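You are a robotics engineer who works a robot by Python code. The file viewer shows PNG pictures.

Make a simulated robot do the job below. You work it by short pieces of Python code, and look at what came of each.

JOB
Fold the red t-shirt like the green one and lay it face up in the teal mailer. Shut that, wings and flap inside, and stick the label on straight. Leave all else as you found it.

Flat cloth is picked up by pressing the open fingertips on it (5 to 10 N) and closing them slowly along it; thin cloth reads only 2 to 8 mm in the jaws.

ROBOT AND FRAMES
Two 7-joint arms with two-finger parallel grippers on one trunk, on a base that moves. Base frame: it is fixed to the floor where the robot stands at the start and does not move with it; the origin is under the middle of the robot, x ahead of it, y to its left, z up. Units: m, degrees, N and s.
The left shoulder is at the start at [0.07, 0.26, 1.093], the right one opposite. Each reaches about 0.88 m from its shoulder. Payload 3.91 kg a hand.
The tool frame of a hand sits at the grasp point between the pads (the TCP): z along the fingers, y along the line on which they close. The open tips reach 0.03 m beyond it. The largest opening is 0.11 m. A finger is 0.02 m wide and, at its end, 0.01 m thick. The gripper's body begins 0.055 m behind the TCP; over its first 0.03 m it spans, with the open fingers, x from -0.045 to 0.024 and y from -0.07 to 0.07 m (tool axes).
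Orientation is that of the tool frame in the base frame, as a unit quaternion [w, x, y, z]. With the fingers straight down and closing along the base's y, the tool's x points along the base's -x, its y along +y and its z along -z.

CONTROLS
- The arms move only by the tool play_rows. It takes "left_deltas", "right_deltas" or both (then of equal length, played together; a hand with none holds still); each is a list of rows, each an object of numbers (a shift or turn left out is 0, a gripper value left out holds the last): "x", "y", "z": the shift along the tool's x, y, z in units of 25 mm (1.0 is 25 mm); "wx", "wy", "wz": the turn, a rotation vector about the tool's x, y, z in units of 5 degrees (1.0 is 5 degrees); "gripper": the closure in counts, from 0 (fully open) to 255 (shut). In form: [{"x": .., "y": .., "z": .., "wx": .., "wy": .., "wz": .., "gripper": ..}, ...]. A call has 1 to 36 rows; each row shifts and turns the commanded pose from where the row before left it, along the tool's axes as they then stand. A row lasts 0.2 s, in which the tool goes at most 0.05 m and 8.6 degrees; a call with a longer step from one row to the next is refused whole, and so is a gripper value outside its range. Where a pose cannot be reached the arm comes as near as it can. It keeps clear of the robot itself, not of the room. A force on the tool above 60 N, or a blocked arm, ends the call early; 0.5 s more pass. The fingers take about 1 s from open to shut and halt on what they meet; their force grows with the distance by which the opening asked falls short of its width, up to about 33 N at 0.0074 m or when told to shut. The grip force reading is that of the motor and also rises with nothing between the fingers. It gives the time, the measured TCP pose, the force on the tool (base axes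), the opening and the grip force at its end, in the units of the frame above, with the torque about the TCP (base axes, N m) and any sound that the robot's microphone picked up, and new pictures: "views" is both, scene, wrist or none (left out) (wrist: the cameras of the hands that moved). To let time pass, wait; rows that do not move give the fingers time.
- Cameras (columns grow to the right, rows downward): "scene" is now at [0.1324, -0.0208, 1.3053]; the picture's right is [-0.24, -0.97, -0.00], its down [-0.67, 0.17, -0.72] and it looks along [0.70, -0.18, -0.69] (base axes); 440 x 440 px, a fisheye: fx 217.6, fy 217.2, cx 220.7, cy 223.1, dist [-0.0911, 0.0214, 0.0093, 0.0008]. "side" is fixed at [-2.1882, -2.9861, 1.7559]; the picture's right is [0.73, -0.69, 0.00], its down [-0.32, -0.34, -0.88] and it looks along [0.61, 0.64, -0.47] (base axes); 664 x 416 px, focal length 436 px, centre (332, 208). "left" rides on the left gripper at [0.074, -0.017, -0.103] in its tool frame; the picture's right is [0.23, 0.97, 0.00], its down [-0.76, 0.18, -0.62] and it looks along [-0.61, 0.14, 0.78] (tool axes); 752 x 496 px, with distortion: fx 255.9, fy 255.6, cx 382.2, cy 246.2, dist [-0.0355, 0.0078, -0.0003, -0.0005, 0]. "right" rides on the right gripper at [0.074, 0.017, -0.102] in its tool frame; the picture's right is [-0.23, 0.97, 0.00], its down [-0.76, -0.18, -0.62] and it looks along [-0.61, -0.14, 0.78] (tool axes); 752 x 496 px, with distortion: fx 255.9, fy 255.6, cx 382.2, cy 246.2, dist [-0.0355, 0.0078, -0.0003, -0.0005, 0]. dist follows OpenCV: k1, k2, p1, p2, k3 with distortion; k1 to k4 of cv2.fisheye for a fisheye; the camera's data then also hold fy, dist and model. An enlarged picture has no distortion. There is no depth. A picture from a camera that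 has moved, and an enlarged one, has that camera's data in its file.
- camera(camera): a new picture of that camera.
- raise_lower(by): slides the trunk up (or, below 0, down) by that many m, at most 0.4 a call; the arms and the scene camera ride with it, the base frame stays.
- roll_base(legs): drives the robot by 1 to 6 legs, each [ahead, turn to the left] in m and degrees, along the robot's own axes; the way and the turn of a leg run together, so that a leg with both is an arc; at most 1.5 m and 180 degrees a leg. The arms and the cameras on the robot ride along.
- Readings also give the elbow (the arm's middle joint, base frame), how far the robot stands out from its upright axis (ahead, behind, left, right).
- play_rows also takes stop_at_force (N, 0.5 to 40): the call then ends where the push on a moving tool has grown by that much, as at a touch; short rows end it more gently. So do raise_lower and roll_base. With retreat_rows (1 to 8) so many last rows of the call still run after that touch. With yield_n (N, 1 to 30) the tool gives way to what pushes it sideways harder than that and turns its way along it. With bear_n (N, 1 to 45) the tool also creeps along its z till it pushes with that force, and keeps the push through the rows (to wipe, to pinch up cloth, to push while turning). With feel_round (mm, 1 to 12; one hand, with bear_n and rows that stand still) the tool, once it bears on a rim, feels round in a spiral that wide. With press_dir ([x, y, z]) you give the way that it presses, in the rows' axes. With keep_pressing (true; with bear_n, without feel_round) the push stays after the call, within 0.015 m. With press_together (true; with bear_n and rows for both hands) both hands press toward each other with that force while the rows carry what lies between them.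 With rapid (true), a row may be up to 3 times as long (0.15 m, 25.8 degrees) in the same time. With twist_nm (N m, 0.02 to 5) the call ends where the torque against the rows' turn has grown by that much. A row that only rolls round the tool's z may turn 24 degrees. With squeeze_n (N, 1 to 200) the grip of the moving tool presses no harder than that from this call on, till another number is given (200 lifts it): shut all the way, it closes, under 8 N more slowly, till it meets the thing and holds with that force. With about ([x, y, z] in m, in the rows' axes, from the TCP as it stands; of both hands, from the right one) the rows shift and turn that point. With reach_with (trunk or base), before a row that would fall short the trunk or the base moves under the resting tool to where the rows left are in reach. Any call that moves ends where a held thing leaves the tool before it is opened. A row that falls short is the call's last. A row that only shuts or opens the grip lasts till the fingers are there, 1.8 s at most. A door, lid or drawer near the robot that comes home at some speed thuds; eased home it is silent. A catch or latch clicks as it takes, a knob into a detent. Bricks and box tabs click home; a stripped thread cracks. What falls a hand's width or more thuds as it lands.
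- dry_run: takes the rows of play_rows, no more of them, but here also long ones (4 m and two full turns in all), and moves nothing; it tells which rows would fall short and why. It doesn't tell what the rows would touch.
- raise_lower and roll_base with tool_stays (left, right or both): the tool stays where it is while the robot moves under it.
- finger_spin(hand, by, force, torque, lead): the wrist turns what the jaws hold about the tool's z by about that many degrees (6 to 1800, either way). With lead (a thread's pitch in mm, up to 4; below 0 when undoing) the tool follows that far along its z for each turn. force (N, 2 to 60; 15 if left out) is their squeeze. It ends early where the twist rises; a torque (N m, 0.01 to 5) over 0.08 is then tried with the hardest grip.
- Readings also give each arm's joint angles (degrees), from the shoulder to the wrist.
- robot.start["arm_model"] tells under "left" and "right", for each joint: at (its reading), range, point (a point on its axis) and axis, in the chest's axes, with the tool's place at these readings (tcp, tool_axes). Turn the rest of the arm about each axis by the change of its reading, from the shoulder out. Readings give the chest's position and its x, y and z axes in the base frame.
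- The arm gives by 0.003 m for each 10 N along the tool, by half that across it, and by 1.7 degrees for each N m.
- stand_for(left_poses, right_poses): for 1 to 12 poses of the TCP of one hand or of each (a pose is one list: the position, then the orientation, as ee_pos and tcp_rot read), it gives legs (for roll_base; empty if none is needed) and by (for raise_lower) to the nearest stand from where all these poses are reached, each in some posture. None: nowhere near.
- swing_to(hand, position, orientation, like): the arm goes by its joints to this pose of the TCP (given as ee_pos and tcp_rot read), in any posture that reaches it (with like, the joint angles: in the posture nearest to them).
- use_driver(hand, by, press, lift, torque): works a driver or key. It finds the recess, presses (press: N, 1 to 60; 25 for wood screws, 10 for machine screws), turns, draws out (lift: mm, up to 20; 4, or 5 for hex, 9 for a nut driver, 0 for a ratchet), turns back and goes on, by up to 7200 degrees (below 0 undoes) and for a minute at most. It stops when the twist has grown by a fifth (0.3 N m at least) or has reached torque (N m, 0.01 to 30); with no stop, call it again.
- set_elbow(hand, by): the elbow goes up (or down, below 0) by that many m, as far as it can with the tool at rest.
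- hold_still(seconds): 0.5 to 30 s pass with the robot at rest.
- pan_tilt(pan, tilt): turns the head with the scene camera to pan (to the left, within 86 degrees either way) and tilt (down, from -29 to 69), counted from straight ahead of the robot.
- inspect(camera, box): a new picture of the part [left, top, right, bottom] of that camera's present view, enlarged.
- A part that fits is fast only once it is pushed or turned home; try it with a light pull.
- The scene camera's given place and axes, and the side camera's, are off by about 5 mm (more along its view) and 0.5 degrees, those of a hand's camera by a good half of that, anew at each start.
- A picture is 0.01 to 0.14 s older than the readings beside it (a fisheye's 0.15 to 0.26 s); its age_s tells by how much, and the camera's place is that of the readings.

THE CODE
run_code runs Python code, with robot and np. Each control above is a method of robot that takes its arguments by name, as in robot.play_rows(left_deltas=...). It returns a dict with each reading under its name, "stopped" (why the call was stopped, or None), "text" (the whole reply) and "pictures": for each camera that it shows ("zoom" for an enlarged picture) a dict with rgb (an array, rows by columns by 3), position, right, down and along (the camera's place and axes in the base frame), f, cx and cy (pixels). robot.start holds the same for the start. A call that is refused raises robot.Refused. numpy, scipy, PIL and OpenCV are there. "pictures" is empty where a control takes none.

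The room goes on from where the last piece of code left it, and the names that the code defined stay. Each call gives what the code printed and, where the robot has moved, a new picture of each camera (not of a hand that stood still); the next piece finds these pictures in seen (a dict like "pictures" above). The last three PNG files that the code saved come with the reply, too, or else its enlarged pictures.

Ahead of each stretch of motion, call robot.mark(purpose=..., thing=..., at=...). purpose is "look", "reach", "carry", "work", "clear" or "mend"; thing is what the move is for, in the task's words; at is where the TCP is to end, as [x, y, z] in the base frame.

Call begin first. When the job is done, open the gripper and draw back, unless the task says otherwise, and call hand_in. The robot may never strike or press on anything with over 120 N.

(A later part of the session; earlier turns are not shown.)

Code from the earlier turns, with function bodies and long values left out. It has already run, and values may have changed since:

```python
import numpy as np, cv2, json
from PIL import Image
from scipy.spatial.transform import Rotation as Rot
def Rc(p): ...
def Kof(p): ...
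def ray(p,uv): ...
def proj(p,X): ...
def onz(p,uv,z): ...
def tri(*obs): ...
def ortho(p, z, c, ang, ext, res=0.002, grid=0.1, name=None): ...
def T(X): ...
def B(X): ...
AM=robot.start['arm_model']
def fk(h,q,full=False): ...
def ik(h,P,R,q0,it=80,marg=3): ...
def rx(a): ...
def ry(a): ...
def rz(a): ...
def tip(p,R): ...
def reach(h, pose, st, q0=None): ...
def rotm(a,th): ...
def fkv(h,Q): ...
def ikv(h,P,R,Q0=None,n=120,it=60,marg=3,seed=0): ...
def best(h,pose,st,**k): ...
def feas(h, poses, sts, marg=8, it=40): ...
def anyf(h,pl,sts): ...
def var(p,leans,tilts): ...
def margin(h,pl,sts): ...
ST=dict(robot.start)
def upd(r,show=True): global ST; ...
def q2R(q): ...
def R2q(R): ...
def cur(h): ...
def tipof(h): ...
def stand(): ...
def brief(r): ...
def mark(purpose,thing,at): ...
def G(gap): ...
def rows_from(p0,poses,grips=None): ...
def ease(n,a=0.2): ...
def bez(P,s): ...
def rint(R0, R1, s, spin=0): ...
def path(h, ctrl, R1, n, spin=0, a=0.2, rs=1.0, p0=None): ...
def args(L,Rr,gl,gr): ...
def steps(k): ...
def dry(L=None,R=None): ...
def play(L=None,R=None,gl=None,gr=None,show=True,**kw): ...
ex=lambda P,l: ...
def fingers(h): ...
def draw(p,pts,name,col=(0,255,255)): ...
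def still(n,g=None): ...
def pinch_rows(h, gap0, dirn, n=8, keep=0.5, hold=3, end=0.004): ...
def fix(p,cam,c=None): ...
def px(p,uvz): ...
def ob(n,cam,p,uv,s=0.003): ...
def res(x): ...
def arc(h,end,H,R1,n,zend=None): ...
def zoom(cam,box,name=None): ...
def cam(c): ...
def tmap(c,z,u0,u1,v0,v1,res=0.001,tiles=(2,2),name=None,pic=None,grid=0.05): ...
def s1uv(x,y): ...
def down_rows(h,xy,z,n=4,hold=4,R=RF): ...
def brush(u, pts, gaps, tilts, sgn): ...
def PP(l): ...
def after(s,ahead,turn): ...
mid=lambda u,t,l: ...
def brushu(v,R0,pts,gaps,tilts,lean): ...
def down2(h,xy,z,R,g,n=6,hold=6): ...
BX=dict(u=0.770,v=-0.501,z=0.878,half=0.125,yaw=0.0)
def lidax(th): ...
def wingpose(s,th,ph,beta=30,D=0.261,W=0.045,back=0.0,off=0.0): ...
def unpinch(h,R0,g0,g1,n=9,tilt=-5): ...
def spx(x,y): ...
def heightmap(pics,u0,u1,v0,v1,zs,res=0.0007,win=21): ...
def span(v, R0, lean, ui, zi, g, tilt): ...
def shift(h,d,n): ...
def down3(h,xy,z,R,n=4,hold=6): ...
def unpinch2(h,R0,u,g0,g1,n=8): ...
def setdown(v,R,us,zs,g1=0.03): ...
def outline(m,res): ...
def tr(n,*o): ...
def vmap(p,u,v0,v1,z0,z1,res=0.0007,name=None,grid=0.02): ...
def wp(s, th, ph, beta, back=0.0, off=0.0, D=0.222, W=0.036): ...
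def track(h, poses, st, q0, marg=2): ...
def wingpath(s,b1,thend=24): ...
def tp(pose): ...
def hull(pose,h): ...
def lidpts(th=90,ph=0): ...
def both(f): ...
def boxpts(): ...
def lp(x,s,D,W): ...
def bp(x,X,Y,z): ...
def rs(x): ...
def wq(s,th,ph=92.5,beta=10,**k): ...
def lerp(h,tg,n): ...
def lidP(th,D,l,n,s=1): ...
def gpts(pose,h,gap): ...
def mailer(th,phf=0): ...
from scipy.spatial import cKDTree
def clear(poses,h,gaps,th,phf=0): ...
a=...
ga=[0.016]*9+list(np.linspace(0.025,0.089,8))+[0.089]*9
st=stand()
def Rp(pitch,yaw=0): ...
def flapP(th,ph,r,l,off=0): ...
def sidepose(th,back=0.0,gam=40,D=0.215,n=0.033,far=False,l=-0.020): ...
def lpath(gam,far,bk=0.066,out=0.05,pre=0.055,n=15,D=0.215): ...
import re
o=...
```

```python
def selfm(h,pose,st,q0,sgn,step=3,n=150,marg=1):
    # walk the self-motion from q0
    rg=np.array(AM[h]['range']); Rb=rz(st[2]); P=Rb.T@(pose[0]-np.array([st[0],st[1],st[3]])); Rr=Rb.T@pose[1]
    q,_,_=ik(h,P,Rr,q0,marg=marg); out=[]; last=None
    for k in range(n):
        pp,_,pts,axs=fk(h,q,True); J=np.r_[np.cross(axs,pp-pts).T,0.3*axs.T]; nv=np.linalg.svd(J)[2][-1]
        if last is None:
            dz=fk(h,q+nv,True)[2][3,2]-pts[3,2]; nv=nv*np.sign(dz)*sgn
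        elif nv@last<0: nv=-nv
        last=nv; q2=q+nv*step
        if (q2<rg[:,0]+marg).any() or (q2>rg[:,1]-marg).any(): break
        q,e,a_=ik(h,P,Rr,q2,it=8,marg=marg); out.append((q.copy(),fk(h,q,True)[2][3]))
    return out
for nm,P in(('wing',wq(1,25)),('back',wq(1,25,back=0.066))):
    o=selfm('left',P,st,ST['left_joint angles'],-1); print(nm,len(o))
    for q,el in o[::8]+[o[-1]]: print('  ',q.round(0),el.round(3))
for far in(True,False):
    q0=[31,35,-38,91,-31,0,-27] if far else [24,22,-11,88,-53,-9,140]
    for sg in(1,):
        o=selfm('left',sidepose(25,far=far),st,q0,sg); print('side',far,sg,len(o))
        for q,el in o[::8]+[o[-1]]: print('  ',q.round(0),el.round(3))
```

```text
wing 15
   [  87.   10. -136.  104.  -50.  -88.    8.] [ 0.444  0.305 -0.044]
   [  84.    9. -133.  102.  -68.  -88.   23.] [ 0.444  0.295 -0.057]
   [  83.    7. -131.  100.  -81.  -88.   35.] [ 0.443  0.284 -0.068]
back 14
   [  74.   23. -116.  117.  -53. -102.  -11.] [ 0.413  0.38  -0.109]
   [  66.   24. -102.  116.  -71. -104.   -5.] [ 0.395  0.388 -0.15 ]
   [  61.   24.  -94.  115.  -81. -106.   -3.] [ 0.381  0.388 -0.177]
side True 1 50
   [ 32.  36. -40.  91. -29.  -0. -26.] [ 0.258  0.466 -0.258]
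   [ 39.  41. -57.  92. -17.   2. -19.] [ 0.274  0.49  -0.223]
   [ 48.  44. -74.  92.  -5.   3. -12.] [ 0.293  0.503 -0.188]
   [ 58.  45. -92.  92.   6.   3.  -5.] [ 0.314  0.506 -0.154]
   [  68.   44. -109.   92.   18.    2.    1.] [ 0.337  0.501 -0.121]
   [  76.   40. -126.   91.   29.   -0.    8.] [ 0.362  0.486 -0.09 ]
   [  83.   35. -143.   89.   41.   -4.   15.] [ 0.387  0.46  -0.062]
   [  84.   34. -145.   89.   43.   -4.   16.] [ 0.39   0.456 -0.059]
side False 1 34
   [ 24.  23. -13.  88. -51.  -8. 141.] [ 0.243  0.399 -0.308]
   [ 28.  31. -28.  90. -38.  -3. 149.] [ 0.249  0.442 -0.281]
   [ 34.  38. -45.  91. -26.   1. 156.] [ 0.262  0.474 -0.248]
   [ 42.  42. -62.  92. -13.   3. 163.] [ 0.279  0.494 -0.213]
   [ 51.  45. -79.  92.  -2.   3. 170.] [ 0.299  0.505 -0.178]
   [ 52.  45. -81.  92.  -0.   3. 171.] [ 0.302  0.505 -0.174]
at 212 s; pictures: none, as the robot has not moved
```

```python
for nm,P in(('wing',wq(1,25)),('back',wq(1,25,back=0.066))):
    o=selfm('left',P,st,ST['left_joint angles'],1); print(nm,len(o))
    for q,el in o[::8]+[o[-1]]: print('  ',q.round(0),el.round(3))
def lpath2(gam,far,bk=0.066,out=0.05,pre=0.055,n=18,D=0.215,pit=25,up=0.0):
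    p0=cur('left'); z=p0[1][:,2]
    w=[(p0[0]-z*bk*s,p0[1]) for s in (0.12,0.38,0.68,0.92)]
    pe=(p0[0]-z*bk,p0[1]); PP=sidepose(25,pre,gam,D,far=far); PS=sidepose(25,0,gam,D,far=far)
    m=path('left',[tp(pe)+[0,out,0.003+up],tp(PP)-PS[1][:,2]*0.04+[0,0,up],tp(PP)],PP[1],n,a=0.1,p0=pe)
    m2=[]
    for i,P in enumerate(m):
        t=(i+1)/n; zz=P[1][:,2]; ax=np.cross([0,0,1],zz); ax/=np.linalg.norm(ax)
        m2.append(tip(tp(P),Rot.from_rotvec(ax*np.radians(pit*np.sin(np.pi*t**0.8))).as_matrix()@P[1]))
    ap=[sidepose(25,pre*s,gam,D,far=far) for s in (0.75,0.48,0.22,0.06,0)]
    return w+m2+ap
for pit in (15,25,35):
  for far in(True,False):
    P=lpath2(35,far,pit=pit); r=robot.dry_run(left_deltas=rows_from(cur('left'),P)); o=track('left',P,st,ST['left_joint angles'])
    print(pit,far,steps(args(P,None,None,None)),r['text'][:200].replace('\n',' | ')); print('    ',round(max(e for e,m,q in o),4),o[-1][2].round(0))
```

```text
wing 15
   [  87.   10. -137.  104.  -46.  -88.    4.] [ 0.444  0.307 -0.04 ]
   [  89.   11. -142.  105.  -27.  -88.  -10.] [ 0.445  0.312 -0.03 ]
   [  90.   11. -146.  106.  -13.  -88.  -20.] [ 0.445  0.313 -0.025]
back 19
   [  76.   22. -119.  117.  -49. -102.  -12.] [ 0.417  0.377 -0.1  ]
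   [  83.   19. -131.  118.  -31. -101.  -18.] [ 0.431  0.359 -0.064]
   [  88.   14. -143.  118.  -12. -100.  -25.] [ 0.441  0.334 -0.035]
   [  89.   13. -145.  118.   -8. -100.  -27.] [ 0.443  0.326 -0.029]
15 True {'left_deltas': (np.float64(0.02), np.float64(7.8), 27)} every row is in reach
     0.0 [ 59.  44. -93.  88.   7.  12.  -4.]
15 False {'left_deltas': (np.float64(0.02), np.float64(6.6), 27)} left hand would fall short: row 10, 11, 12, 13, 14, 15, 16, 17, 18, 19, 20, 21, 23, 24, 25, 26 (row 10: joint 3, 5 at its end (1 is at the shoulder); short by 0.007 m and 6.0 degrees; another posture 
     0.2686 [  88.    4. -145.  120.  -82. -113.  -36.]
25 True {'left_deltas': (np.float64(0.02), np.float64(9.4), 27)} left hand would fall short: row 9, 13, 14, 15, 16, 17, 18, 19, 20, 21, 22, 23, 24, 25, 26, 27 (row 9: the arm would meet the robot's body; short by 0.005 m and 4.0 degrees; another posture of the arm 
     0.0 [ 46.  43. -69.  88. -10.  11. -14.]
25 False {'left_deltas': (np.float64(0.02), np.float64(7.2), 27)} left hand would fall short: row 8, 9, 10, 11, 12, 13, 14, 15, 16, 17, 18, 19, 20, 21, 22, 23, 24, 25, 26 (row 8: joint 3 at its end (1 is at the shoulder); short by 0.006 m and 5.0 degrees; another po
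     0.2686 [  88.    4. -145.  120.  -82. -113.  -36.]
35 True {'left_deltas': (np.float64(0.02), np.float64(12.2), 27)} left hand would fall short: row 16, 17, 18, 19, 20, 21, 22, 23, 24, 25, 26, 27 (row 16: the arm would meet the robot's body; short by 0.005 m and 6.0 degrees; another posture of the arm reaches the la
     0.1092 [  69.  -21.  130.   71.  -76. -113. -138.]
35 False {'left_deltas': (np.float64(0.02), np.float64(10.1), 27)} every row is in reach
     0.0 [  76.   39. -128.   86.   32.    8. -169.]
at 212 s; pictures: scene, side
```

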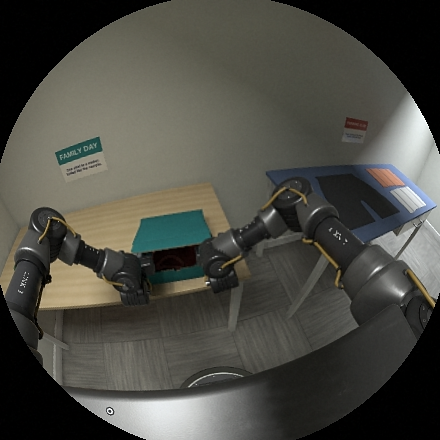

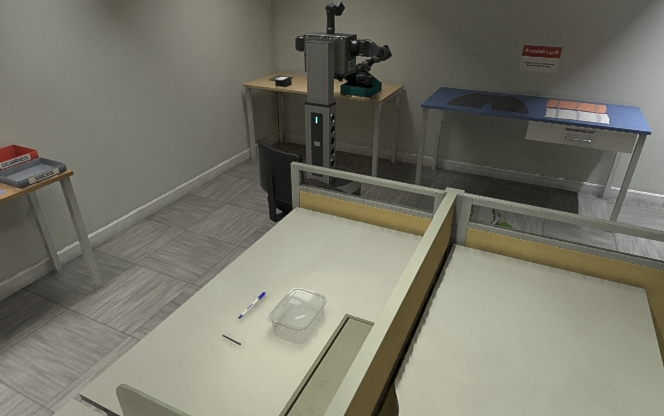

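```python
bk=0.07; s2=after(st,-bk,0); dB=np.array([s2[0]-st[0],s2[1]-st[1],0]); print(s2)
pL=cur('left'); pe=(pL[0]+dB,pL[1]); print(tp(pe))
def lpath3(pe,gam=35,far=True,out=0.045,pre=0.05,n=15,D=0.215):
    PP=sidepose(25,pre,gam,D,far=far); PS=sidepose(25,0,gam,D,far=far)
    m=path('left',[tp(pe)+[0,out,0.015],tp(PP)-PS[1][:,2]*0.035,tp(PP)],PP[1],n,a=0.12,p0=pe)
    return m+[sidepose(25,pre*s,gam,D,far=far) for s in (0.75,0.48,0.22,0.06,0)]
for far in(True,False):
    P=lpath3(pe,far=far); o=track('left',P,s2,ST['left_joint angles']); print(far)
    for e,m,q in o[::2]: print('  ',round(e,4),round(m),q.round(0))
P=lpath3(pe); gs=list(np.interp(np.arange(20),[0,2,11,19],[0.016,0.016,0.092,0.092]))
clear([(pL[0]+dB*s,pL[1]) for s in(0,.3,.6,1)]+P,'left',[0.016]*4+gs,25)
z=zoom('side',[230,110,400,240],'side.png')
for pt in([-0.535,-0.62,0],[st[0],st[1],0],[s2[0]-0.28,s2[1],0]): print(px(z,pt))
```

```text
(np.float64(-0.1641316567754816), np.float64(-0.4944659236080009), np.float64(-1.8485233694737484), np.float64(1.2823))
[ 0.4739 -0.3633  0.9389]
True
   0.0 6 [  90.    8. -141.  105.  -46.  -85.   12.]
   0.0 5 [  84.   27. -142.  109.   42.  -68.  -69.]
   0.0 23 [  79.   40. -124.  110.   19.  -53.  -54.]
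   0.0 31 [  78.   46. -116.  107.    8.  -36.  -39.]
   0.0 37 [  76.   48. -110.  101.    4.  -20.  -27.]
   0.0 41 [  73.   48. -106.   93.    4.   -3.  -17.]
   0.0 46 [  68.   46. -101.   84.    6.   11.   -6.]
   0.0 51 [ 64.  44. -96.  77.   7.  21.   1.]
   0.0 52 [ 63.  40. -95.  73.   7.  21.   1.]
   0.0 53 [ 63.  37. -94.  70.   6.  21.   1.]
False
   0.0 5 [  89.    7. -142.  104.  -48.  -88.   10.]
   0.0145 2 [  85.    5. -145.  101.  -82.  -98.   35.]
   0.054 2 [  84.    8. -145.  103.  -82. -108.   23.]
   0.1055 2 [  84.   10. -145.  106.  -82. -113.   12.]
   0.1653 2 [  86.   10. -145.  109.  -82. -113.   -0.]
   0.2246 2 [  88.    9. -145.  112.  -82. -113.  -13.]
   0.2796 2 [  89.    8. -145.  115.  -82. -113.  -25.]
   0.3154 2 [  90.    7. -145.  118.  -82. -113.  -35.]
   0.3198 2 [  89.    5. -145.  115.  -82. -112.  -34.]
   0.3245 2 [  89.    3. -145.  113.  -82. -111.  -33.]
0 [ 0.544 -0.366  0.939] 0.016 [(2, 'fing', 'wing'), (2, 'cam', 'flap'), (25, 'house', 'flap')] zmin 0.906
1 [ 0.523 -0.365  0.939] 0.016 [(2, 'fing', 'wing'), (4, 'cam', 'flap'), (34, 'house', 'flap')] zmin 0.906
2 [ 0.502 -0.364  0.939] 0.016 [(2, 'fing', 'wing'), (20, 'cam', 'flap'), (43, 'house', 'flap')] zmin 0.906
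3 [ 0.474 -0.363  0.939] 0.016 [(23, 'fing', 'wing'), (47, 'cam', 'flap'), (48, 'fing', 'wall')] zmin 0.906
4 [ 0.474 -0.361  0.94 ] 0.016 [(23, 'fing', 'wing'), (47, 'cam', 'flap'), (48, 'fing', 'wall')] zmin 0.909
5 [ 0.474 -0.355  0.942] 0.016 [(22, 'fing', 'wing'), (43, 'rail', 'flap'), (49, 'fing', 'wall')] zmin 0.915
6 [ 0.475 -0.349  0.944] 0.016 [(21, 'fing', 'wing'), (31, 'rail', 'flap'), (42, 'house', 'flap')] zmin 0.916
7 [ 0.477 -0.343  0.946] 0.024 [(19, 'fing', 'wing'), (22, 'rail', 'flap'), (36, 'house', 'flap')] zmin 0.917
8 [ 0.479 -0.337  0.949] 0.033 [(15, 'rail', 'flap'), (17, 'fing', 'wing'), (34, 'fing', 'flap')] zmin 0.918
9 [ 0.483 -0.332  0.951] 0.041 [(16, 'fing', 'wing'), (18, 'rail', 'flap'), (27, 'fing', 'flap')] zmin 0.920
10 [ 0.487 -0.328  0.954] 0.05 [(15, 'fing', 'wing'), (21, 'fing', 'lid'), (22, 'rail', 'flap')] zmin 0.922
11 [ 0.493 -0.325  0.956] 0.058 [(13, 'fing', 'wing'), (18, 'fing', 'lid'), (20, 'fing', 'flap')] zmin 0.921
12 [ 0.499 -0.324  0.958] 0.067 [(10, 'fing', 'wing'), (14, 'fing', 'lid'), (15, 'fing', 'flap')] zmin 0.918
13 [ 0.505 -0.324  0.959] 0.075 [(10, 'fing', 'wing'), (10, 'fing', 'lid'), (17, 'fing', 'flap')] zmin 0.913
14 [ 0.511 -0.327  0.959] 0.084 [(13, 'fing', 'lid'), (13, 'fing', 'wing'), (22, 'fing', 'flap')] zmin 0.909
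15 [ 0.517 -0.33   0.959] 0.092 [(16, 'fing', 'wing'), (16, 'fing', 'lid'), (29, 'fing', 'flap')] zmin 0.903
16 [ 0.521 -0.335  0.958] 0.092 [(18, 'fing', 'wing'), (18, 'fing', 'lid'), (32, 'fing', 'wall')] zmin 0.901
17 [ 0.525 -0.34   0.957] 0.092 [(18, 'fing', 'wing'), (20, 'fing', 'lid'), (28, 'fing', 'wall')] zmin 0.898
18 [ 0.527 -0.342  0.956] 0.092 [(14, 'fing', 'wing'), (20, 'fing', 'lid'), (25, 'fing', 'wall')] zmin 0.898
19 [ 0.533 -0.352  0.953] 0.092 [(9, 'fing', 'wing'), (14, 'fing', 'lid'), (18, 'fing', 'wall')] zmin 0.894
20 [ 0.54  -0.364  0.95 ] 0.092 [(9, 'fing', 'wing'), (11, 'fing', 'wall'), (13, 'fing', 'lid')] zmin 0.891
21 [ 0.546 -0.374  0.947] 0.092 [(7, 'fing', 'wall'), (9, 'fing', 'wing'), (13, 'fing', 'lid')] zmin 0.888
22 [ 0.55  -0.381  0.945] 0.092 [(8, 'fing', 'wall'), (9, 'fing', 'wing'), (13, 'fing', 'lid')] zmin 0.886
23 [ 0.551 -0.384  0.944] 0.092 [(9, 'fing', 'wall'), (9, 'fing', 'wing'), (13, 'fing', 'lid')] zmin 0.885
[336.1105 389.5156]
[370.0272 304.1918]
[308.3955 361.7593]
at 212 s; pictures: side.png
```

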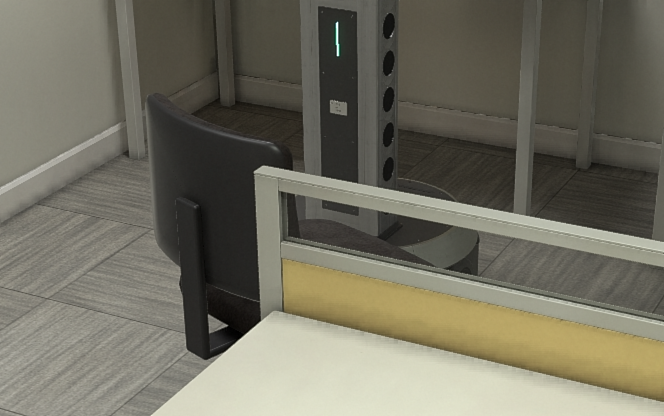

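```python
def fkT(h,q,st):
    p,R,pts,axs=fk(h,q,True); Rb=rz(st[2]); o=np.array([st[0],st[1],st[3]]); return (Rb@p+o,Rb@R),pts@Rb.T+o,axs@Rb.T
for h in('left','right'):
    P,pts,axs=fkT(h,ST[h+'_joint angles'],st); print(h,'j5,j6 axes',axs[4].round(2),axs[5].round(2),'elbow',pts[3].round(3),'wrist',pts[5].round(3))
def jpath(h,p0,q0,ctrl,R1,q1,n,st,a=0.15):
    # fingertips on a Bezier, the turn as the joints would make it
    s=ease(n,a); X=bez([tp(p0)]+list(ctrl),s); q0=np.array(q0,float); q1=np.array(q1,float)
    E0=Rot.from_matrix(p0[1]@fkT(h,q0,st)[0][1].T).as_rotvec(); E1=Rot.from_matrix(R1@fkT(h,q1,st)[0][1].T).as_rotvec()
    return [tip(x,Rot.from_rotvec(E0*(1-t)+E1*t).as_matrix()@fkT(h,q0+(q1-q0)*t,st)[0][1]) for x,t in zip(X,s)]
def ikT(h,pose,st,q0):
    Rb=rz(st[2]); return ik(h,Rb.T@(pose[0]-np.array([st[0],st[1],st[3]])),Rb.T@pose[1],q0)[0]
def lpath4(gam=35,bk=0.062,out=0.045,pre=0.05,n=16,qg=[48,44,-74,92,-5,3,-12],up=0.0):
    p0=cur('left'); z=p0[1][:,2]
    w=[(p0[0]-z*bk*s,p0[1]) for s in (0.12,0.38,0.68,0.92)]
    pe=(p0[0]-z*bk,p0[1]); PP=sidepose(25,pre,gam,far=True); PS=sidepose(25,0,gam,far=True)
    qa=ikT('left',pe,st,[76,22,-119,117,-49,-102,-12]); qb=ikT('left',PP,st,qg)
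    m=jpath('left',pe,qa,[tp(pe)+[-0.005,out,up],tp(PP)-PS[1][:,2]*0.04+[0,0,up],tp(PP)],PP[1],qb,n,st)
    return w+m+[sidepose(25,pre*s,gam,far=True) for s in (0.75,0.48,0.22,0.06,0)]
for qg in([39,41,-57,92,-17,2,-19],[58,45,-92,92,6,3,-5]):
    P=lpath4(qg=qg); r=robot.dry_run(left_deltas=rows_from(cur('left'),P)); o=track('left',P,st,ST['left_joint angles'])
    print(steps(args(P,None,None,None)),r['text'][:200].replace('\n',' | '))
    for (e,m,q),p in list(zip(o,P))[::2]: print('  ',round(e,4),round(m),q.round(0),p[1][:,2].round(2))
```

```text
left j5,j6 axes [-0.97  0.03  0.22] [0.04 1.   0.07] elbow [ 0.36  -0.206  1.241] wrist [ 0.331 -0.361  0.996]
right j5,j6 axes [ 0.97 -0.03 -0.24] [-0.01  0.98 -0.17] elbow [ 0.337 -0.787  1.202] wrist [ 0.325 -0.607  0.996]
{'left_deltas': (np.float64(0.019), np.float64(9.8), 25)} left hand would fall short: row 12, 13, 14, 15, 16, 17, 18, 19, 20, 21, 22, 23, 24, 25 (row 12: the arm would meet the robot's body; short by 0.006 m and 5.0 degrees; another posture of the arm reache
   0.0 13 [  86.   12. -134.  105.  -50.  -90.    6.] [ 0.97 -0.02 -0.26]
   0.0 18 [  80.   19. -123.  112.  -53.  -97.   -4.] [ 0.97 -0.02 -0.26]
   0.0 17 [  75.   24. -114.  118.  -51.  -98.  -13.] [ 0.95 -0.01 -0.31]
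   0.0 23 [ 54.  35. -78. 121. -38. -86. -46.] [ 0.85 -0.01 -0.53]
   0.0 19 [  13.   -4.   -0.  121.  -37.  -89. -118.] [ 0.71 -0.1  -0.7 ]
   0.0 3 [  19.  -20.   14.  118.   -5. -100. -156.] [ 0.57 -0.26 -0.78]
   0.0075 2 [  27.  -21.   21.  112.   17. -109. -170.] [ 0.49 -0.44 -0.75]
   0.046 2 [  32.  -21.   26.  106.   26. -113. -170.] [ 0.46 -0.62 -0.64]
   0.1044 2 [  38.  -21.   32.   99.   32. -113. -170.] [ 0.47 -0.75 -0.46]
   0.0577 2 [  69.  -21.  123.   78.  -58. -113. -151.] [ 0.49 -0.82 -0.28]
   0.048 2 [  69.  -21.  126.   76.  -60. -113. -151.] [ 0.5  -0.83 -0.24]
   0.031 2 [  69.  -21.  129.   72.  -71. -113. -142.] [ 0.5  -0.83 -0.24]
   0.024 2 [  69.  -21.  130.   71.  -76. -113. -138.] [ 0.5  -0.83 -0.24]
{'left_deltas': (np.float64(0.019), np.float64(9.8), 25)} left hand would fall short: row 12, 13, 14, 15, 16, 17, 18, 19, 20, 21, 22, 23, 24, 25 (row 12: the arm would meet the robot's body; short by 0.005 m and 5.0 degrees; another posture of the arm reache
   0.0 13 [  86.   12. -134.  105.  -50.  -90.    6.] [ 0.97 -0.02 -0.26]
   0.0 18 [  80.   19. -123.  112.  -53.  -97.   -4.] [ 0.97 -0.02 -0.26]
   0.0 16 [  75.   24. -114.  118.  -51.  -99.  -13.] [ 0.95 -0.01 -0.3 ]
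   0.0 23 [ 55.  35. -81. 121. -36. -88. -45.] [ 0.86  0.01 -0.51]
   0.0 22 [  15.    8.  -16.  122.  -24.  -88. -108.] [ 0.73 -0.06 -0.68]
   0.0 4 [  17.  -19.   13.  119.  -13.  -97. -144.] [ 0.61 -0.21 -0.76]
   0.0 2 [  24.  -20.   17.  115.   23. -105. -170.] [ 0.54 -0.4  -0.74]
   0.0413 2 [  30.  -21.   24.  110.   30. -113. -170.] [ 0.51 -0.58 -0.63]
   0.0987 2 [  34.  -21.   25.  105.   39. -113. -170.] [ 0.51 -0.73 -0.46]
   0.0575 2 [  69.  -21.  125.   78.  -60. -113. -150.] [ 0.5  -0.82 -0.28]
   0.048 2 [  69.  -21.  126.   76.  -60. -113. -151.] [ 0.5  -0.83 -0.24]
   0.031 2 [  69.  -21.  129.   72.  -71. -113. -142.] [ 0.5  -0.83 -0.24]
   0.024 2 [  69.  -21.  130.   71.  -76. -113. -138.] [ 0.5  -0.83 -0.24]
at 212 s; pictures: scene, side
```

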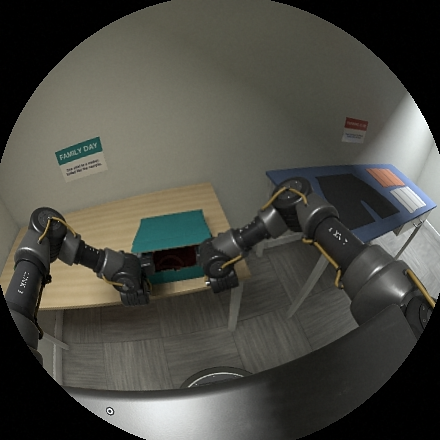

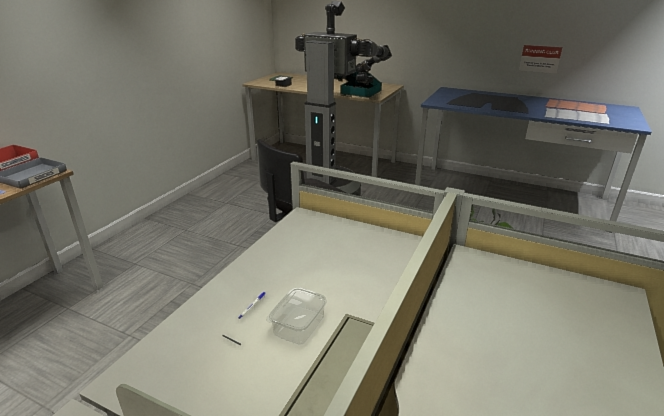

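```python
print([k for k in r.keys()])
def Ryp(yaw,pitch,roll): return Rp(pitch,yaw)@rz(roll)
def ypr(R):
    z=R[:,2]; yaw=np.degrees(np.arctan2(z[1],z[0])); pitch=np.degrees(np.arcsin(-z[2])); M=Rp(pitch,yaw).T@R
    return np.array([yaw,pitch,np.degrees(np.arctan2(M[1,0],M[0,0]))])
print(ypr(cur('left')[1]),ypr(sidepose(25,0,35,far=True)[1]),ypr(sidepose(25,0,35,far=False)[1]))
def sm(t): t=np.clip(t,0,1); return t*t*(3-2*t)
def lpath5(gam=35,bk=0.060,out=0.05,pre=0.05,n=17,pit=10,ye=1.0,r0=0.0,far=True,up=0.0):
    p0=cur('left'); z=p0[1][:,2]
    w=[(p0[0]-z*bk*s,p0[1]) for s in (0.12,0.38,0.68,0.92)]
    pe=(p0[0]-z*bk,p0[1]); PP=sidepose(25,pre,gam,far=far); PS=sidepose(25,0,gam,far=far)
    s=ease(n,0.1); X=bez([tp(pe),tp(pe)+[-0.008,out,0.003+up],tp(PP)-PS[1][:,2]*0.04+[0,0,up],tp(PP)],s); A=ypr(pe[1]); Bb=ypr(PP[1])
    m=[tip(x,Ryp(A[0]+(Bb[0]-A[0])*min(1,t/ye),A[1]+(Bb[1]-A[1])*t+pit*np.sin(np.pi*t**0.8),A[2]+(Bb[2]-A[2])*np.clip((t-r0)/(1-r0),0,1))) for x,t in zip(X,s)]
    return w+m+[sidepose(25,pre*s,gam,far=far) for s in (0.75,0.48,0.22,0.06,0)]
def okrows(L=None,R=None):
    r=robot.dry_run(**args(L,R,None,None)); t=r['text']
    if 'every row' in t: return 'OK'
    m=re.search(r'\(row (\d+): ([^;]*);',t); return m.group(1)+('b' if 'body' in m.group(2) else 'j') if m else t[:60]
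for ye in(1.0,0.75):
  for out in(0.04,0.07):
    print(ye,out,[(pit,okrows(lpath5(pit=pit,ye=ye,out=out))) for pit in(0,5,10,15,20,25,30)])
```

```text
['stopped', 'text', 'left hand would fall short', 'pictures']
[-1.3924 14.934  -2.3438] [ -59.1913   14.0285 -110.9057] [-59.1913  14.0285  69.0943]
1.0 0.04 [(0, '10j'), (5, '9j'), (10, '9j'), (15, '8j'), (20, '8j'), (25, 'OK'), (30, 'OK')]
1.0 0.07 [(0, '10j'), (5, '9j'), (10, '9j'), (15, '8j'), (20, '8j'), (25, 'OK'), (30, 'OK')]
0.75 0.04 [(0, '9j'), (5, '9j'), (10, '8j'), (15, '8j'), (20, '7j'), (25, '7j'), (30, 'OK')]
0.75 0.07 [(0, '9j'), (5, '8j'), (10, '8j'), (15, '7j'), (20, '7j'), (25, '7j'), (30, 'OK')]
at 212 s; pictures: scene, side
```

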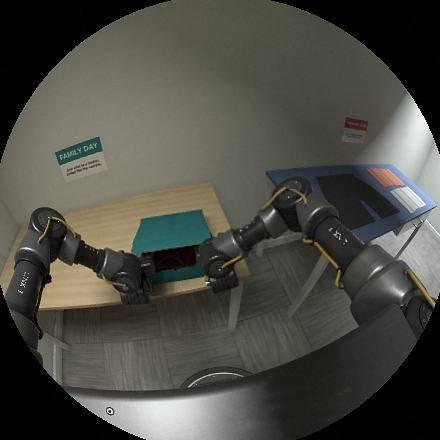

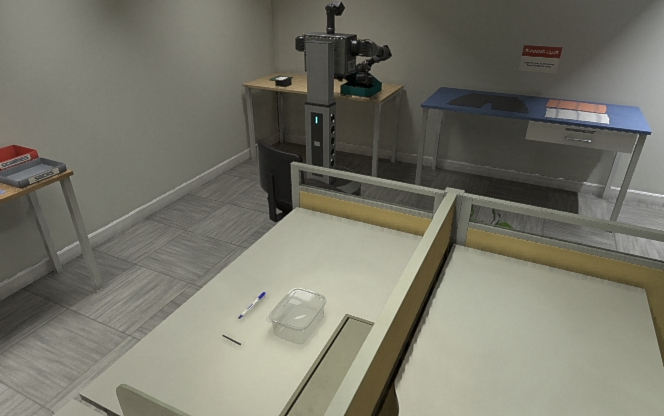

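```python
def minclear(poses,h,gaps,th,phf=0,M=None):
    M=M or {k:cKDTree(v) for k,v in mailer(th,phf).items()}; out=[]
    for P,g in zip(poses,gaps):
        Gp=np.vstack(list(gpts(P,h,g).values())); out.append(min(t.query(Gp)[0].min() for t in M.values()))
    return np.array(out)
M25={k:cKDTree(v) for k,v in mailer(25,0).items()}
def lpath6(gam=35,bk=0.060,out=0.07,pre=0.05,n=19,pit=28,y0=0.1,dn=0.0,bu=0.012,o2=0.05):
    p0=cur('left'); z=p0[1][:,2]
    w=[(p0[0]-z*bk*s,p0[1]) for s in (0.12,0.38,0.68,0.92)]
    pe=(p0[0]-z*bk,p0[1]); PP=sidepose(25,pre,gam,far=True); PS=sidepose(25,0,gam,far=True)
    s=ease(n,0.1); X=bez([tp(pe),tp(pe)+[-bu,out,-dn],tp(PP)-PS[1][:,2]*o2,tp(PP)],s); A=ypr(pe[1]); Bb=ypr(PP[1])
    m=[tip(x,Ryp(A[0]+(Bb[0]-A[0])*np.clip((t-y0)/(1-y0),0,1),A[1]+(Bb[1]-A[1])*t+pit*np.sin(np.pi*t**0.9),A[2]+(Bb[2]-A[2])*t)) for x,t in zip(X,s)]
    return w+m+[sidepose(25,pre*s,gam,far=True) for s in (0.75,0.48,0.22,0.06,0)]
gs=[0.016]*4+list(np.interp(np.arange(19),[0,4,15,18],[0.016,0.016,0.092,0.092]))+[0.092]*5
for y0 in(0.1,0.2,0.3):
  for out in(0.07,0.10):
    for pit in(18,24,30):
        P=lpath6(pit=pit,y0=y0,out=out,dn=0.01); c=minclear(P,'left',gs,25,M=M25); print(y0,out,pit,okrows(P),steps(args(P,None,None,None))['left_deltas'][1],(c[4:23]*1000).round().astype(int))
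```

```text
0.1 0.07 18 9j 6.8 [14 13 12 10  8  9 11 17 23 23 21 19 17 17 18 19 19 17 14]
0.1 0.07 24 OK 7.4 [14 12 11  5  4  6  6 10 15 18 19 17 16 15 16 18 19 17 14]
0.1 0.07 30 OK 8.3 [14 12  6  1  2  1  3  5  9 12 17 16 14 13 15 16 18 17 14]
0.1 0.1 18 9j 6.8 [14 12 12 10  9  9 16 23 31 33 31 27 24 21 21 21 20 17 14]
0.1 0.1 24 OK 7.4 [14 12 11  5  4  6  9 16 23 27 29 25 22 19 19 19 20 17 14]
0.1 0.1 30 OK 8.3 [14 12  6  1  2  3  4  9 15 20 25 24 20 17 18 18 19 18 14]
0.2 0.07 18 OK 6.9 [14 13 12  5  5  6  7 12 17 20 20 19 18 17 18 19 20 17 14]
0.2 0.07 24 OK 7.5 [14 12  9  2  3  3  4  6 10 14 16 17 16 15 16 18 19 17 14]
0.2 0.07 30 11b 8.3 [14 12  4  1  2  2  3  4  6  8 15 16 14 13 15 17 18 17 14]
0.2 0.1 18 OK 6.9 [14 12 11  5  5  6 11 18 25 30 30 27 24 22 21 21 21 17 14]
0.2 0.1 24 OK 7.5 [14 12  9  3  3  3  4 10 17 22 25 25 22 20 20 20 20 17 14]
0.2 0.1 30 11b 8.3 [14 12  4  1  2  3  3  5 10 15 22 24 20 18 18 19 19 17 14]
0.3 0.07 18 OK 7.0 [14 13 12  5  3  2  5  7 10 14 16 19 18 18 18 19 20 17 14]
0.3 0.07 24 OK 7.5 [14 12  9  2  3  1  2  2  5  8 12 18 16 16 17 18 19 17 14]
0.3 0.07 30 13b 8.3 [14 12  4  1  3  1  2  2  3  6 12 17 15 14 15 17 18 17 14]
0.3 0.1 18 OK 7.0 [14 12 11  5  3  3  5 10 18 23 24 27 24 22 22 21 21 17 14]
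0.3 0.1 24 OK 7.5 [14 12  9  3  3  2  2  4 10 15 20 26 23 20 20 20 20 17 14]
0.3 0.1 30 14b 8.3 [14 12  4  1  3  1  1  1  3  9 18 25 21 18 19 19 19 17 14]
at 212 s; pictures: scene, side
```

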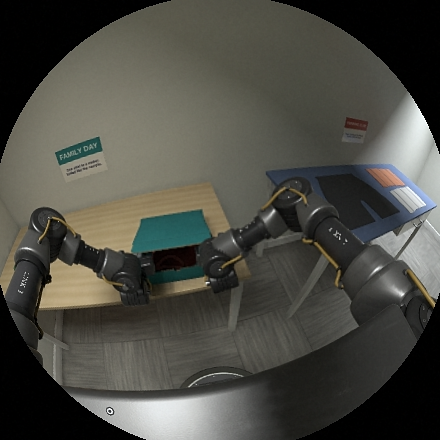

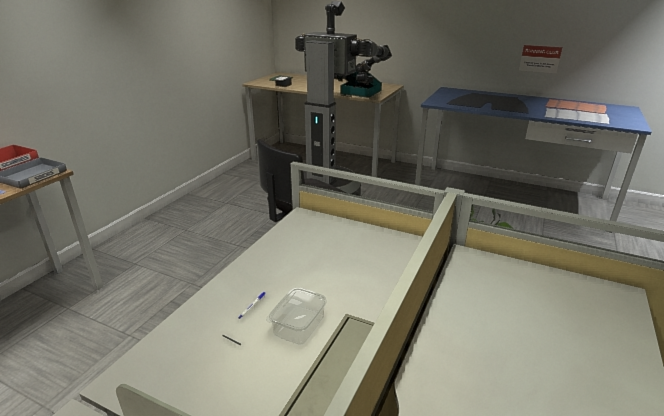

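```python
def lpath7(gam=35,bk=0.058,out=0.09,pre=0.05,n=19,pit=22,y0=0.2,dn=0.02,bu=0.02,o2=0.05,d0=0.004):
    p0=cur('left'); z=p0[1][:,2]; dv=np.array([-z[0],-z[1],0]); dv=dv/np.linalg.norm(dv)*bk-[0,0,d0]
    w=[(p0[0]+dv*s,p0[1]) for s in (0.12,0.38,0.68,0.92)]
    pe=(p0[0]+dv,p0[1]); PP=sidepose(25,pre,gam,far=True); PS=sidepose(25,0,gam,far=True)
    s=ease(n,0.1); X=bez([tp(pe),tp(pe)+[-bu,out*0.4,-dn],tp(PP)-PS[1][:,2]*o2+[-0.01,out*0.3,-dn],tp(PP)-PS[1][:,2]*0.03,tp(PP)],s); A=ypr(pe[1]); Bb=ypr(PP[1])
    m=[tip(x,Ryp(A[0]+(Bb[0]-A[0])*np.clip((t-y0)/(1-y0),0,1),A[1]+(Bb[1]-A[1])*t+pit*np.sin(np.pi*t**0.9),A[2]+(Bb[2]-A[2])*t)) for x,t in zip(X,s)]
    return w+m+[sidepose(25,pre*s,gam,far=True) for s in (0.75,0.48,0.22,0.06,0)]
for y0 in(0.15,0.22,0.3):
    for pit in(16,19,22,25,28):
        P=lpath7(pit=pit,y0=y0); c=minclear(P,'left',gs,25,M=M25); print(y0,pit,okrows(P),steps(args(P,None,None,None))['left_deltas'][:2],(c*1000).round().astype(int))
```

```text
0.15 16 10j (np.float64(0.017), np.float64(6.8)) [ 2  2  1  7 12 13 13 14 17 14 18 23 24 24 24 24 22 21 21 21 20 17 14  9  9  7  8  9]
0.15 19 10j (np.float64(0.017), np.float64(7.0)) [ 2  2  1  7 12 13 13 13 16 10 15 21 23 24 23 23 22 20 20 20 20 17 14  9  9  7  8  9]
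0.15 22 OK (np.float64(0.017), np.float64(7.3)) [ 2  2  1  7 12 13 13 13 15  6 12 18 21 23 23 22 21 19 19 19 20 17 14  9  9  7  8  9]
0.15 25 OK (np.float64(0.017), np.float64(7.6)) [ 2  2  1  7 12 13 12 12 11  2  9 14 17 18 19 21 20 18 18 19 19 17 14  9  9  7  8  9]
0.15 28 OK (np.float64(0.017), np.float64(8.0)) [ 2  2  1  7 12 13 12 12  7  1  6 11 14 14 15 20 19 17 18 18 19 17 14  9  9  7  8  9]
0.22 16 11j (np.float64(0.017), np.float64(6.8)) [ 2  2  1  7 12 13 13 13 17 13 15 22 23 24 24 24 23 21 21 21 21 17 14  9  9  7  8  9]
0.22 19 OK (np.float64(0.017), np.float64(7.0)) [ 2  2  1  7 12 13 13 13 16  9 12 18 22 23 23 23 22 20 20 20 20 17 14  9  9  7  8  9]
0.22 22 OK (np.float64(0.017), np.float64(7.3)) [ 2  2  1  7 12 13 13 12 13  5  9 15 18 19 19 22 21 19 19 20 20 17 14  9  9  7  8  9]
0.22 25 OK (np.float64(0.017), np.float64(7.6)) [ 2  2  1  7 12 13 12 12  9  1  6 11 14 15 15 21 20 18 19 19 20 17 14  9  9  7  8  9]
0.22 28 OK (np.float64(0.017), np.float64(8.0)) [ 2  2  1  7 12 13 12 11  5  2  2  8 11 11 12 21 19 17 18 18 19 17 14  9  9  7  8  9]
0.3 16 12j (np.float64(0.017), np.float64(6.9)) [ 2  2  1  7 12 13 13 13 16 11 10 17 21 23 22 24 23 21 21 21 21 17 14  9  9  7  8  9]
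0.3 19 OK (np.float64(0.017), np.float64(7.0)) [ 2  2  1  7 12 13 13 13 15  7  7 14 18 19 18 23 22 20 21 20 20 17 14  9  9  7  8  9]
0.3 22 OK (np.float64(0.017), np.float64(7.3)) [ 2  2  1  7 12 13 13 12 11  2  4 10 14 15 14 21 21 20 20 20 20 17 14  9  9  7  8  9]
0.3 25 OK (np.float64(0.017), np.float64(7.6)) [ 2  2  1  7 12 13 12 12  8  1  3  7 10 10 11 20 20 19 19 19 20 17 14  9  9  7  8  9]
0.3 28 OK (np.float64(0.017), np.float64(8.0)) [ 2  2  1  7 12 13 12 11  4  2  2  4  7  7  8 19 20 18 18 19 19 17 14  9  9  7  8  9]
at 212 s; pictures: scene, side
```

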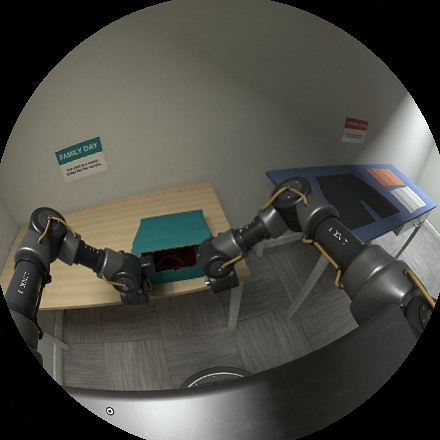

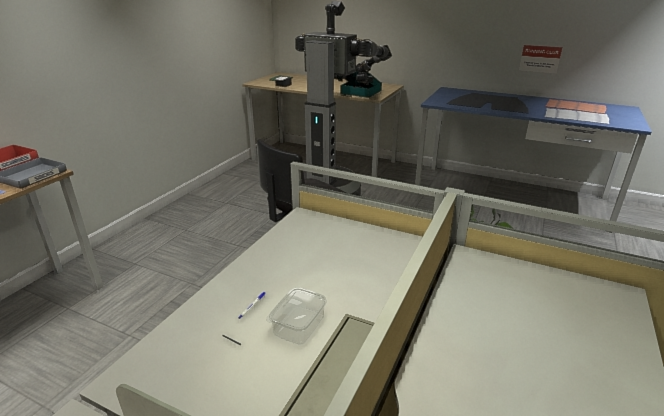

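```python
P=lpath7(pit=21,y0=0.2,dn=0.035,out=0.11); c=minclear(P,'left',gs,25,M=M25); print((c*1000).round().astype(int))
Lp=[cur('left')]+P[:23]; gl=[G(0.018)]+[G(g) for g in np.maximum(gs[:23],0.018)]
s_=okrows(Lp); print(s_,gl)
if s_=='OK' and c[4:23].min()>0.009:
    mark('reach','mailer lid',sidepose(25,0,35,far=True)[0])
    r=play(L=Lp,gl=gl,views='none')
    pl=cam('left');pr=cam('right'); Image.fromarray(np.vstack([pl['rgb'],pr['rgb']])).save('w.png')
```

```text
[ 2  2  1  7 12 13 12 12 16 11 18 23 25 26 26 25 24 22 21 21 20 17 14  9  9  7  8  9]
OK [213, 213, 213, 213, 213, 213, 213, 213, 213, 213, 202, 186, 170, 154, 138, 122, 106, 90, 74, 58, 42, 42, 42, 42]
t 217.6 stopped: None | stand [-0.094 -0.497 -1.849  1.282]
  left tip [ 0.5269 -0.3423  0.9558] z [ 0.5  -0.83 -0.24] x [ 0.76  0.55 -0.35] F [ 0.  -0.4 -0.4] gap 0.0915 gf 0.2 q [69, 50, -112, 93, 19, 12, 2]
  right tip [ 0.5368 -0.615   0.9384] z [ 0.96 -0.03 -0.26] x [ 0.26 -0.04  0.96] F [-0.4  0.9  0. ] gap 0.0027 gf 16.9 q [80, 6, -124, 98, -67, -89, 13]
at 218 s; pictures: scene, left, side, w.png
```

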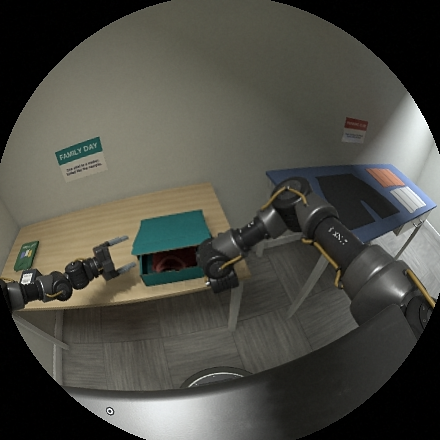

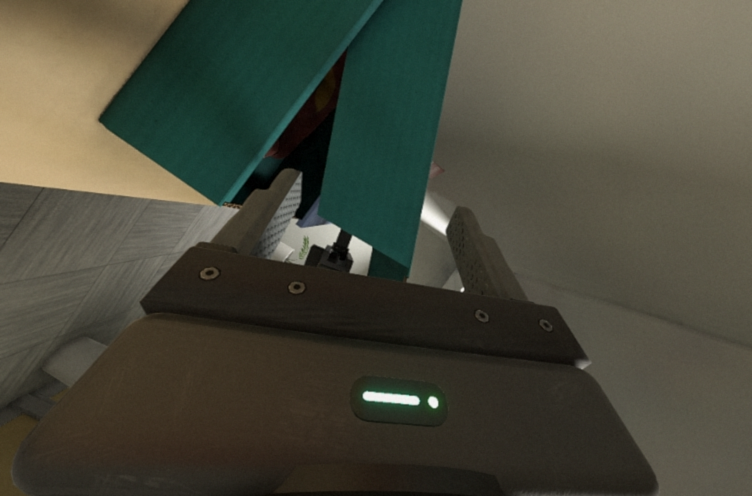

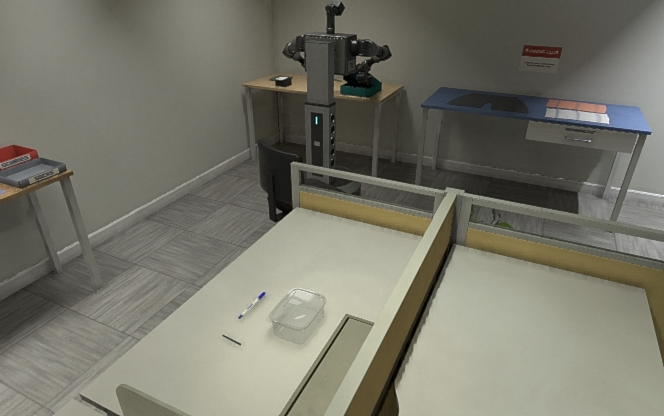

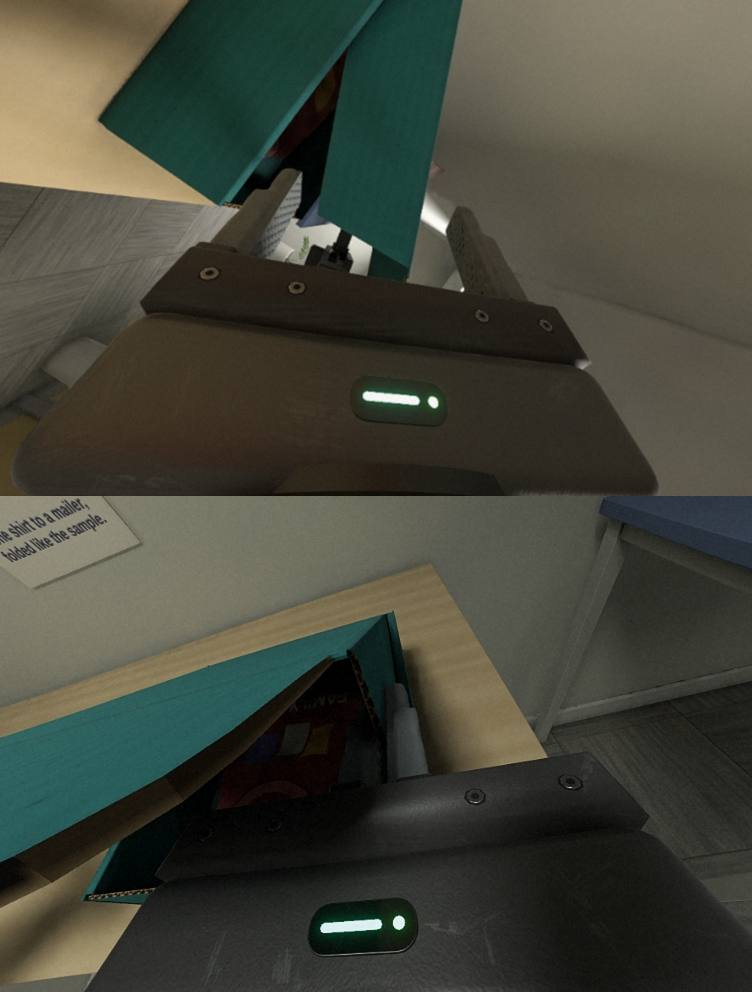

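```python
def edges(th,phf=0,phw=90):
    L=np.linspace; d,nin,e=lidax(th); H=np.array([BX['u'],BX['v'],BX['z']]); Rb=rz(BX['yaw']); H0=np.array([BX['u'],BX['v'],0]); E=[]
    seg=lambda a,b,n=12:[a+(b-a)*t for t in L(0,1,n)]
    lp=lidpts(th,phw)
    for o in(0,8):
        for i in range(8): E+=seg(lp[o+i],lp[o+(i+1)%8],5 if i<7 else 20)
    E+=seg(lp[0],lp[8],16)
    b=boxpts()
    for i,j in((0,4),(2,6),(4,6),(4,5),(6,7),(1,5),(3,7),(5,7),(0,1),(2,3)): E+=seg(b[i],b[j],16)
    for s in(1,-1): E+=seg(flapP(th,phf,0,s*.1225),flapP(th,phf,0.072,s*.1225),5)
    E+=seg(flapP(th,phf,0.072,.1225),flapP(th,phf,0.072,-.1225),16)
    return np.array(E)
draw(pl,edges(25),'a.png',(255,0,0))
ps=zoom('scene',[115,195,245,305]); draw(ps,edges(25),'b.png',(255,0,0))
```

```text
at 218 s; pictures: a.png, b.png
```

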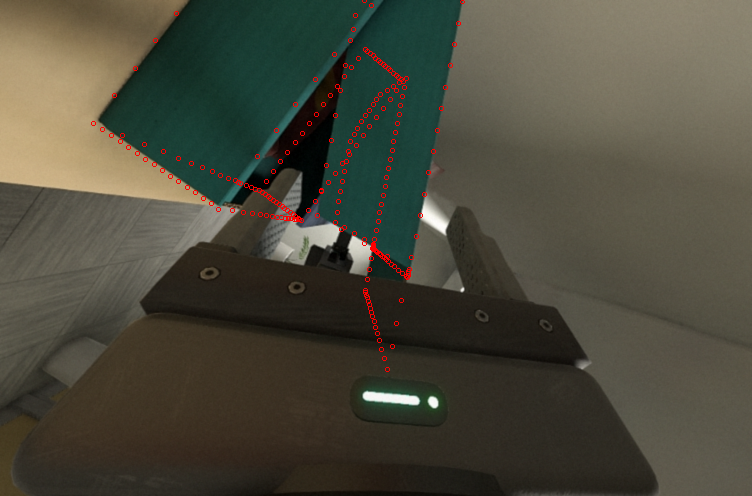

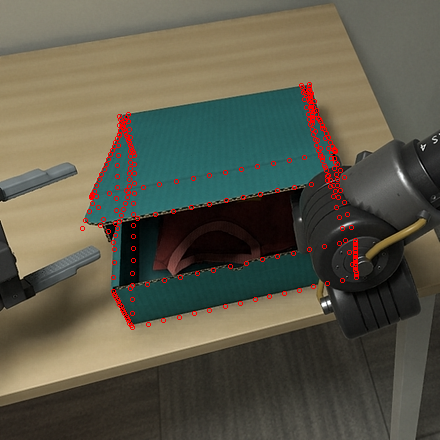

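```python
z1=zoom('left',[200,0,480,290],'a.png'); z2=zoom('scene',[128,235,178,285]); Image.fromarray(np.clip(z2['rgb']*1.8,0,255).astype(np.uint8)).resize((880,880),Image.LANCZOS).save('b.png')
def tolid(X,th=25):
    d,nin,e=lidax(th); Y=np.array(X)-np.array([BX['u'],BX['v'],BX['z']]); return np.array([Y@d,Y@e-BX['half'],Y@nin]).T
def ray(p,uv):
    a_=onz(p,[uv],p['position'][2]-0.1)[0] ; b_=onz(p,[uv],p['position'][2]+0.1)[0]; c=T(p['position']); v=T(a_)-c if False else None
    return a_,b_,c
print(tolid(T(pl['position'])))
```

```text
[0.2611 0.1771 0.0488]
at 218 s; pictures: a.png, b.png
```

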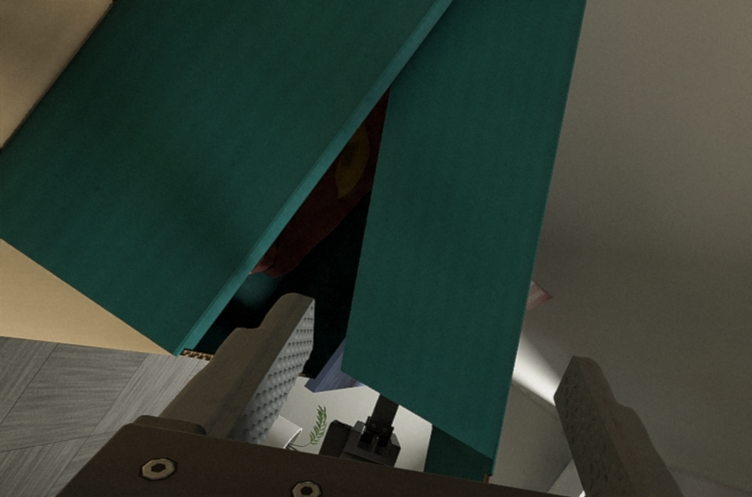

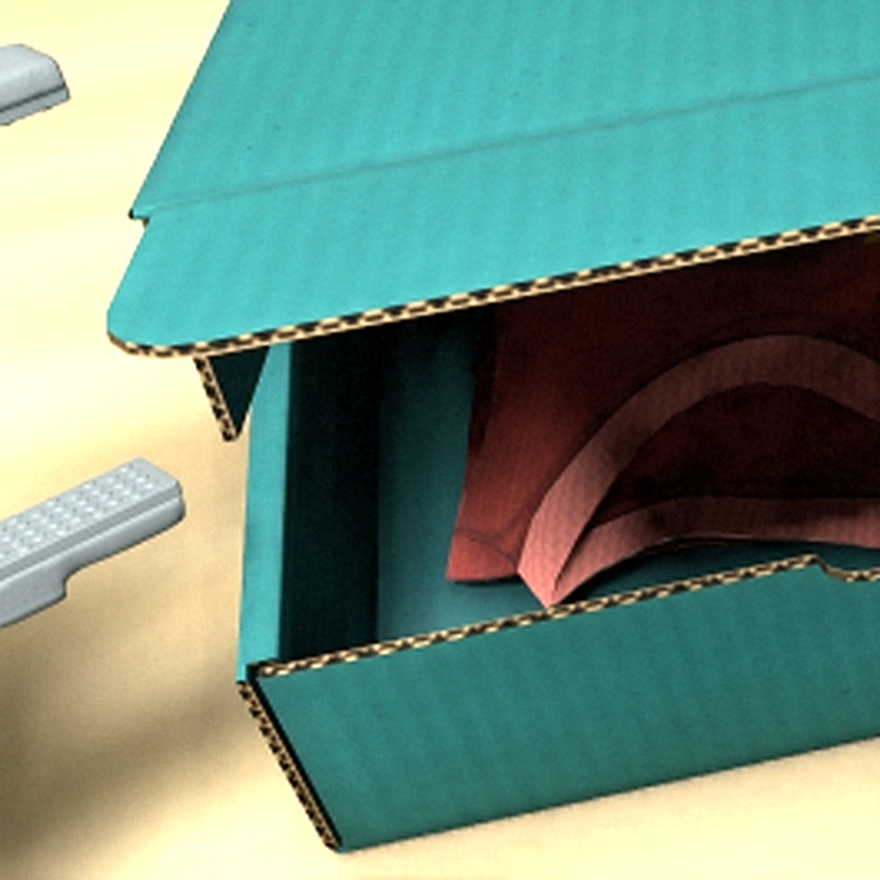

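```python
def ray(p,uv):
    uv=np.array(uv,float).reshape(-1,1,2); K=np.array([[p['f'],0,p['cx']],[0,p.get('fy',p['f']),p['cy']],[0,0,1]])
    m=p.get('model')
    if m=='fisheye': xy=cv2.fisheye.undistortPoints(uv,K,np.array(p['dist'],float))
    elif m is not None and p.get('dist') is not None: xy=cv2.undistortPointsIter(uv,K,np.array(p['dist'],float),None,None,(3,50,1e-9))
    else: xy=cv2.undistortPoints(uv,K,None)
    xy=xy.reshape(-1,2); d=xy[:,:1]*p['right']+xy[:,1:]*p['down']+p['along']; return d/np.linalg.norm(d,axis=1)[:,None]
for p in(pl,cam('scene'),z1,z2):
    uv=np.array([[100,120],[300,350.]]); print(abs(proj(p,p['position']+0.3*ray(p,uv))-uv).max())
for nm,a1,a2 in(('wing tip',(342,369),(228/2,440/2)),('lid corner',(492,474),(131/2,215/2)),('wall corner',(176,355),(240/2,682/2))):
    X,e=tri((z1,a1),(z2,a2)); print(nm,T(X).round(4),tolid(T(X)).round(4),e)
print(boxpts()[4])
```

```text
3.070113052672241e-10
1.1368683772161603e-13
5.115907697472721e-13
2.8421709430404007e-13
wing tip [ 0.4992 -0.3579  0.9288] [0.2565 0.0042 0.0691] [0.0, 0.0]
lid corner [ 0.5001 -0.3601  1.0046] [ 0.2878  0.0021 -0.    ] [0.0003, 0.0003]
wall corner [ 0.4696 -0.3474  0.881 ] [0.2634 0.0139 0.125 ] [0.0, 0.0]
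[ 0.4672 -0.349   0.881 ]
at 218 s; pictures: none, as the robot has not moved
```

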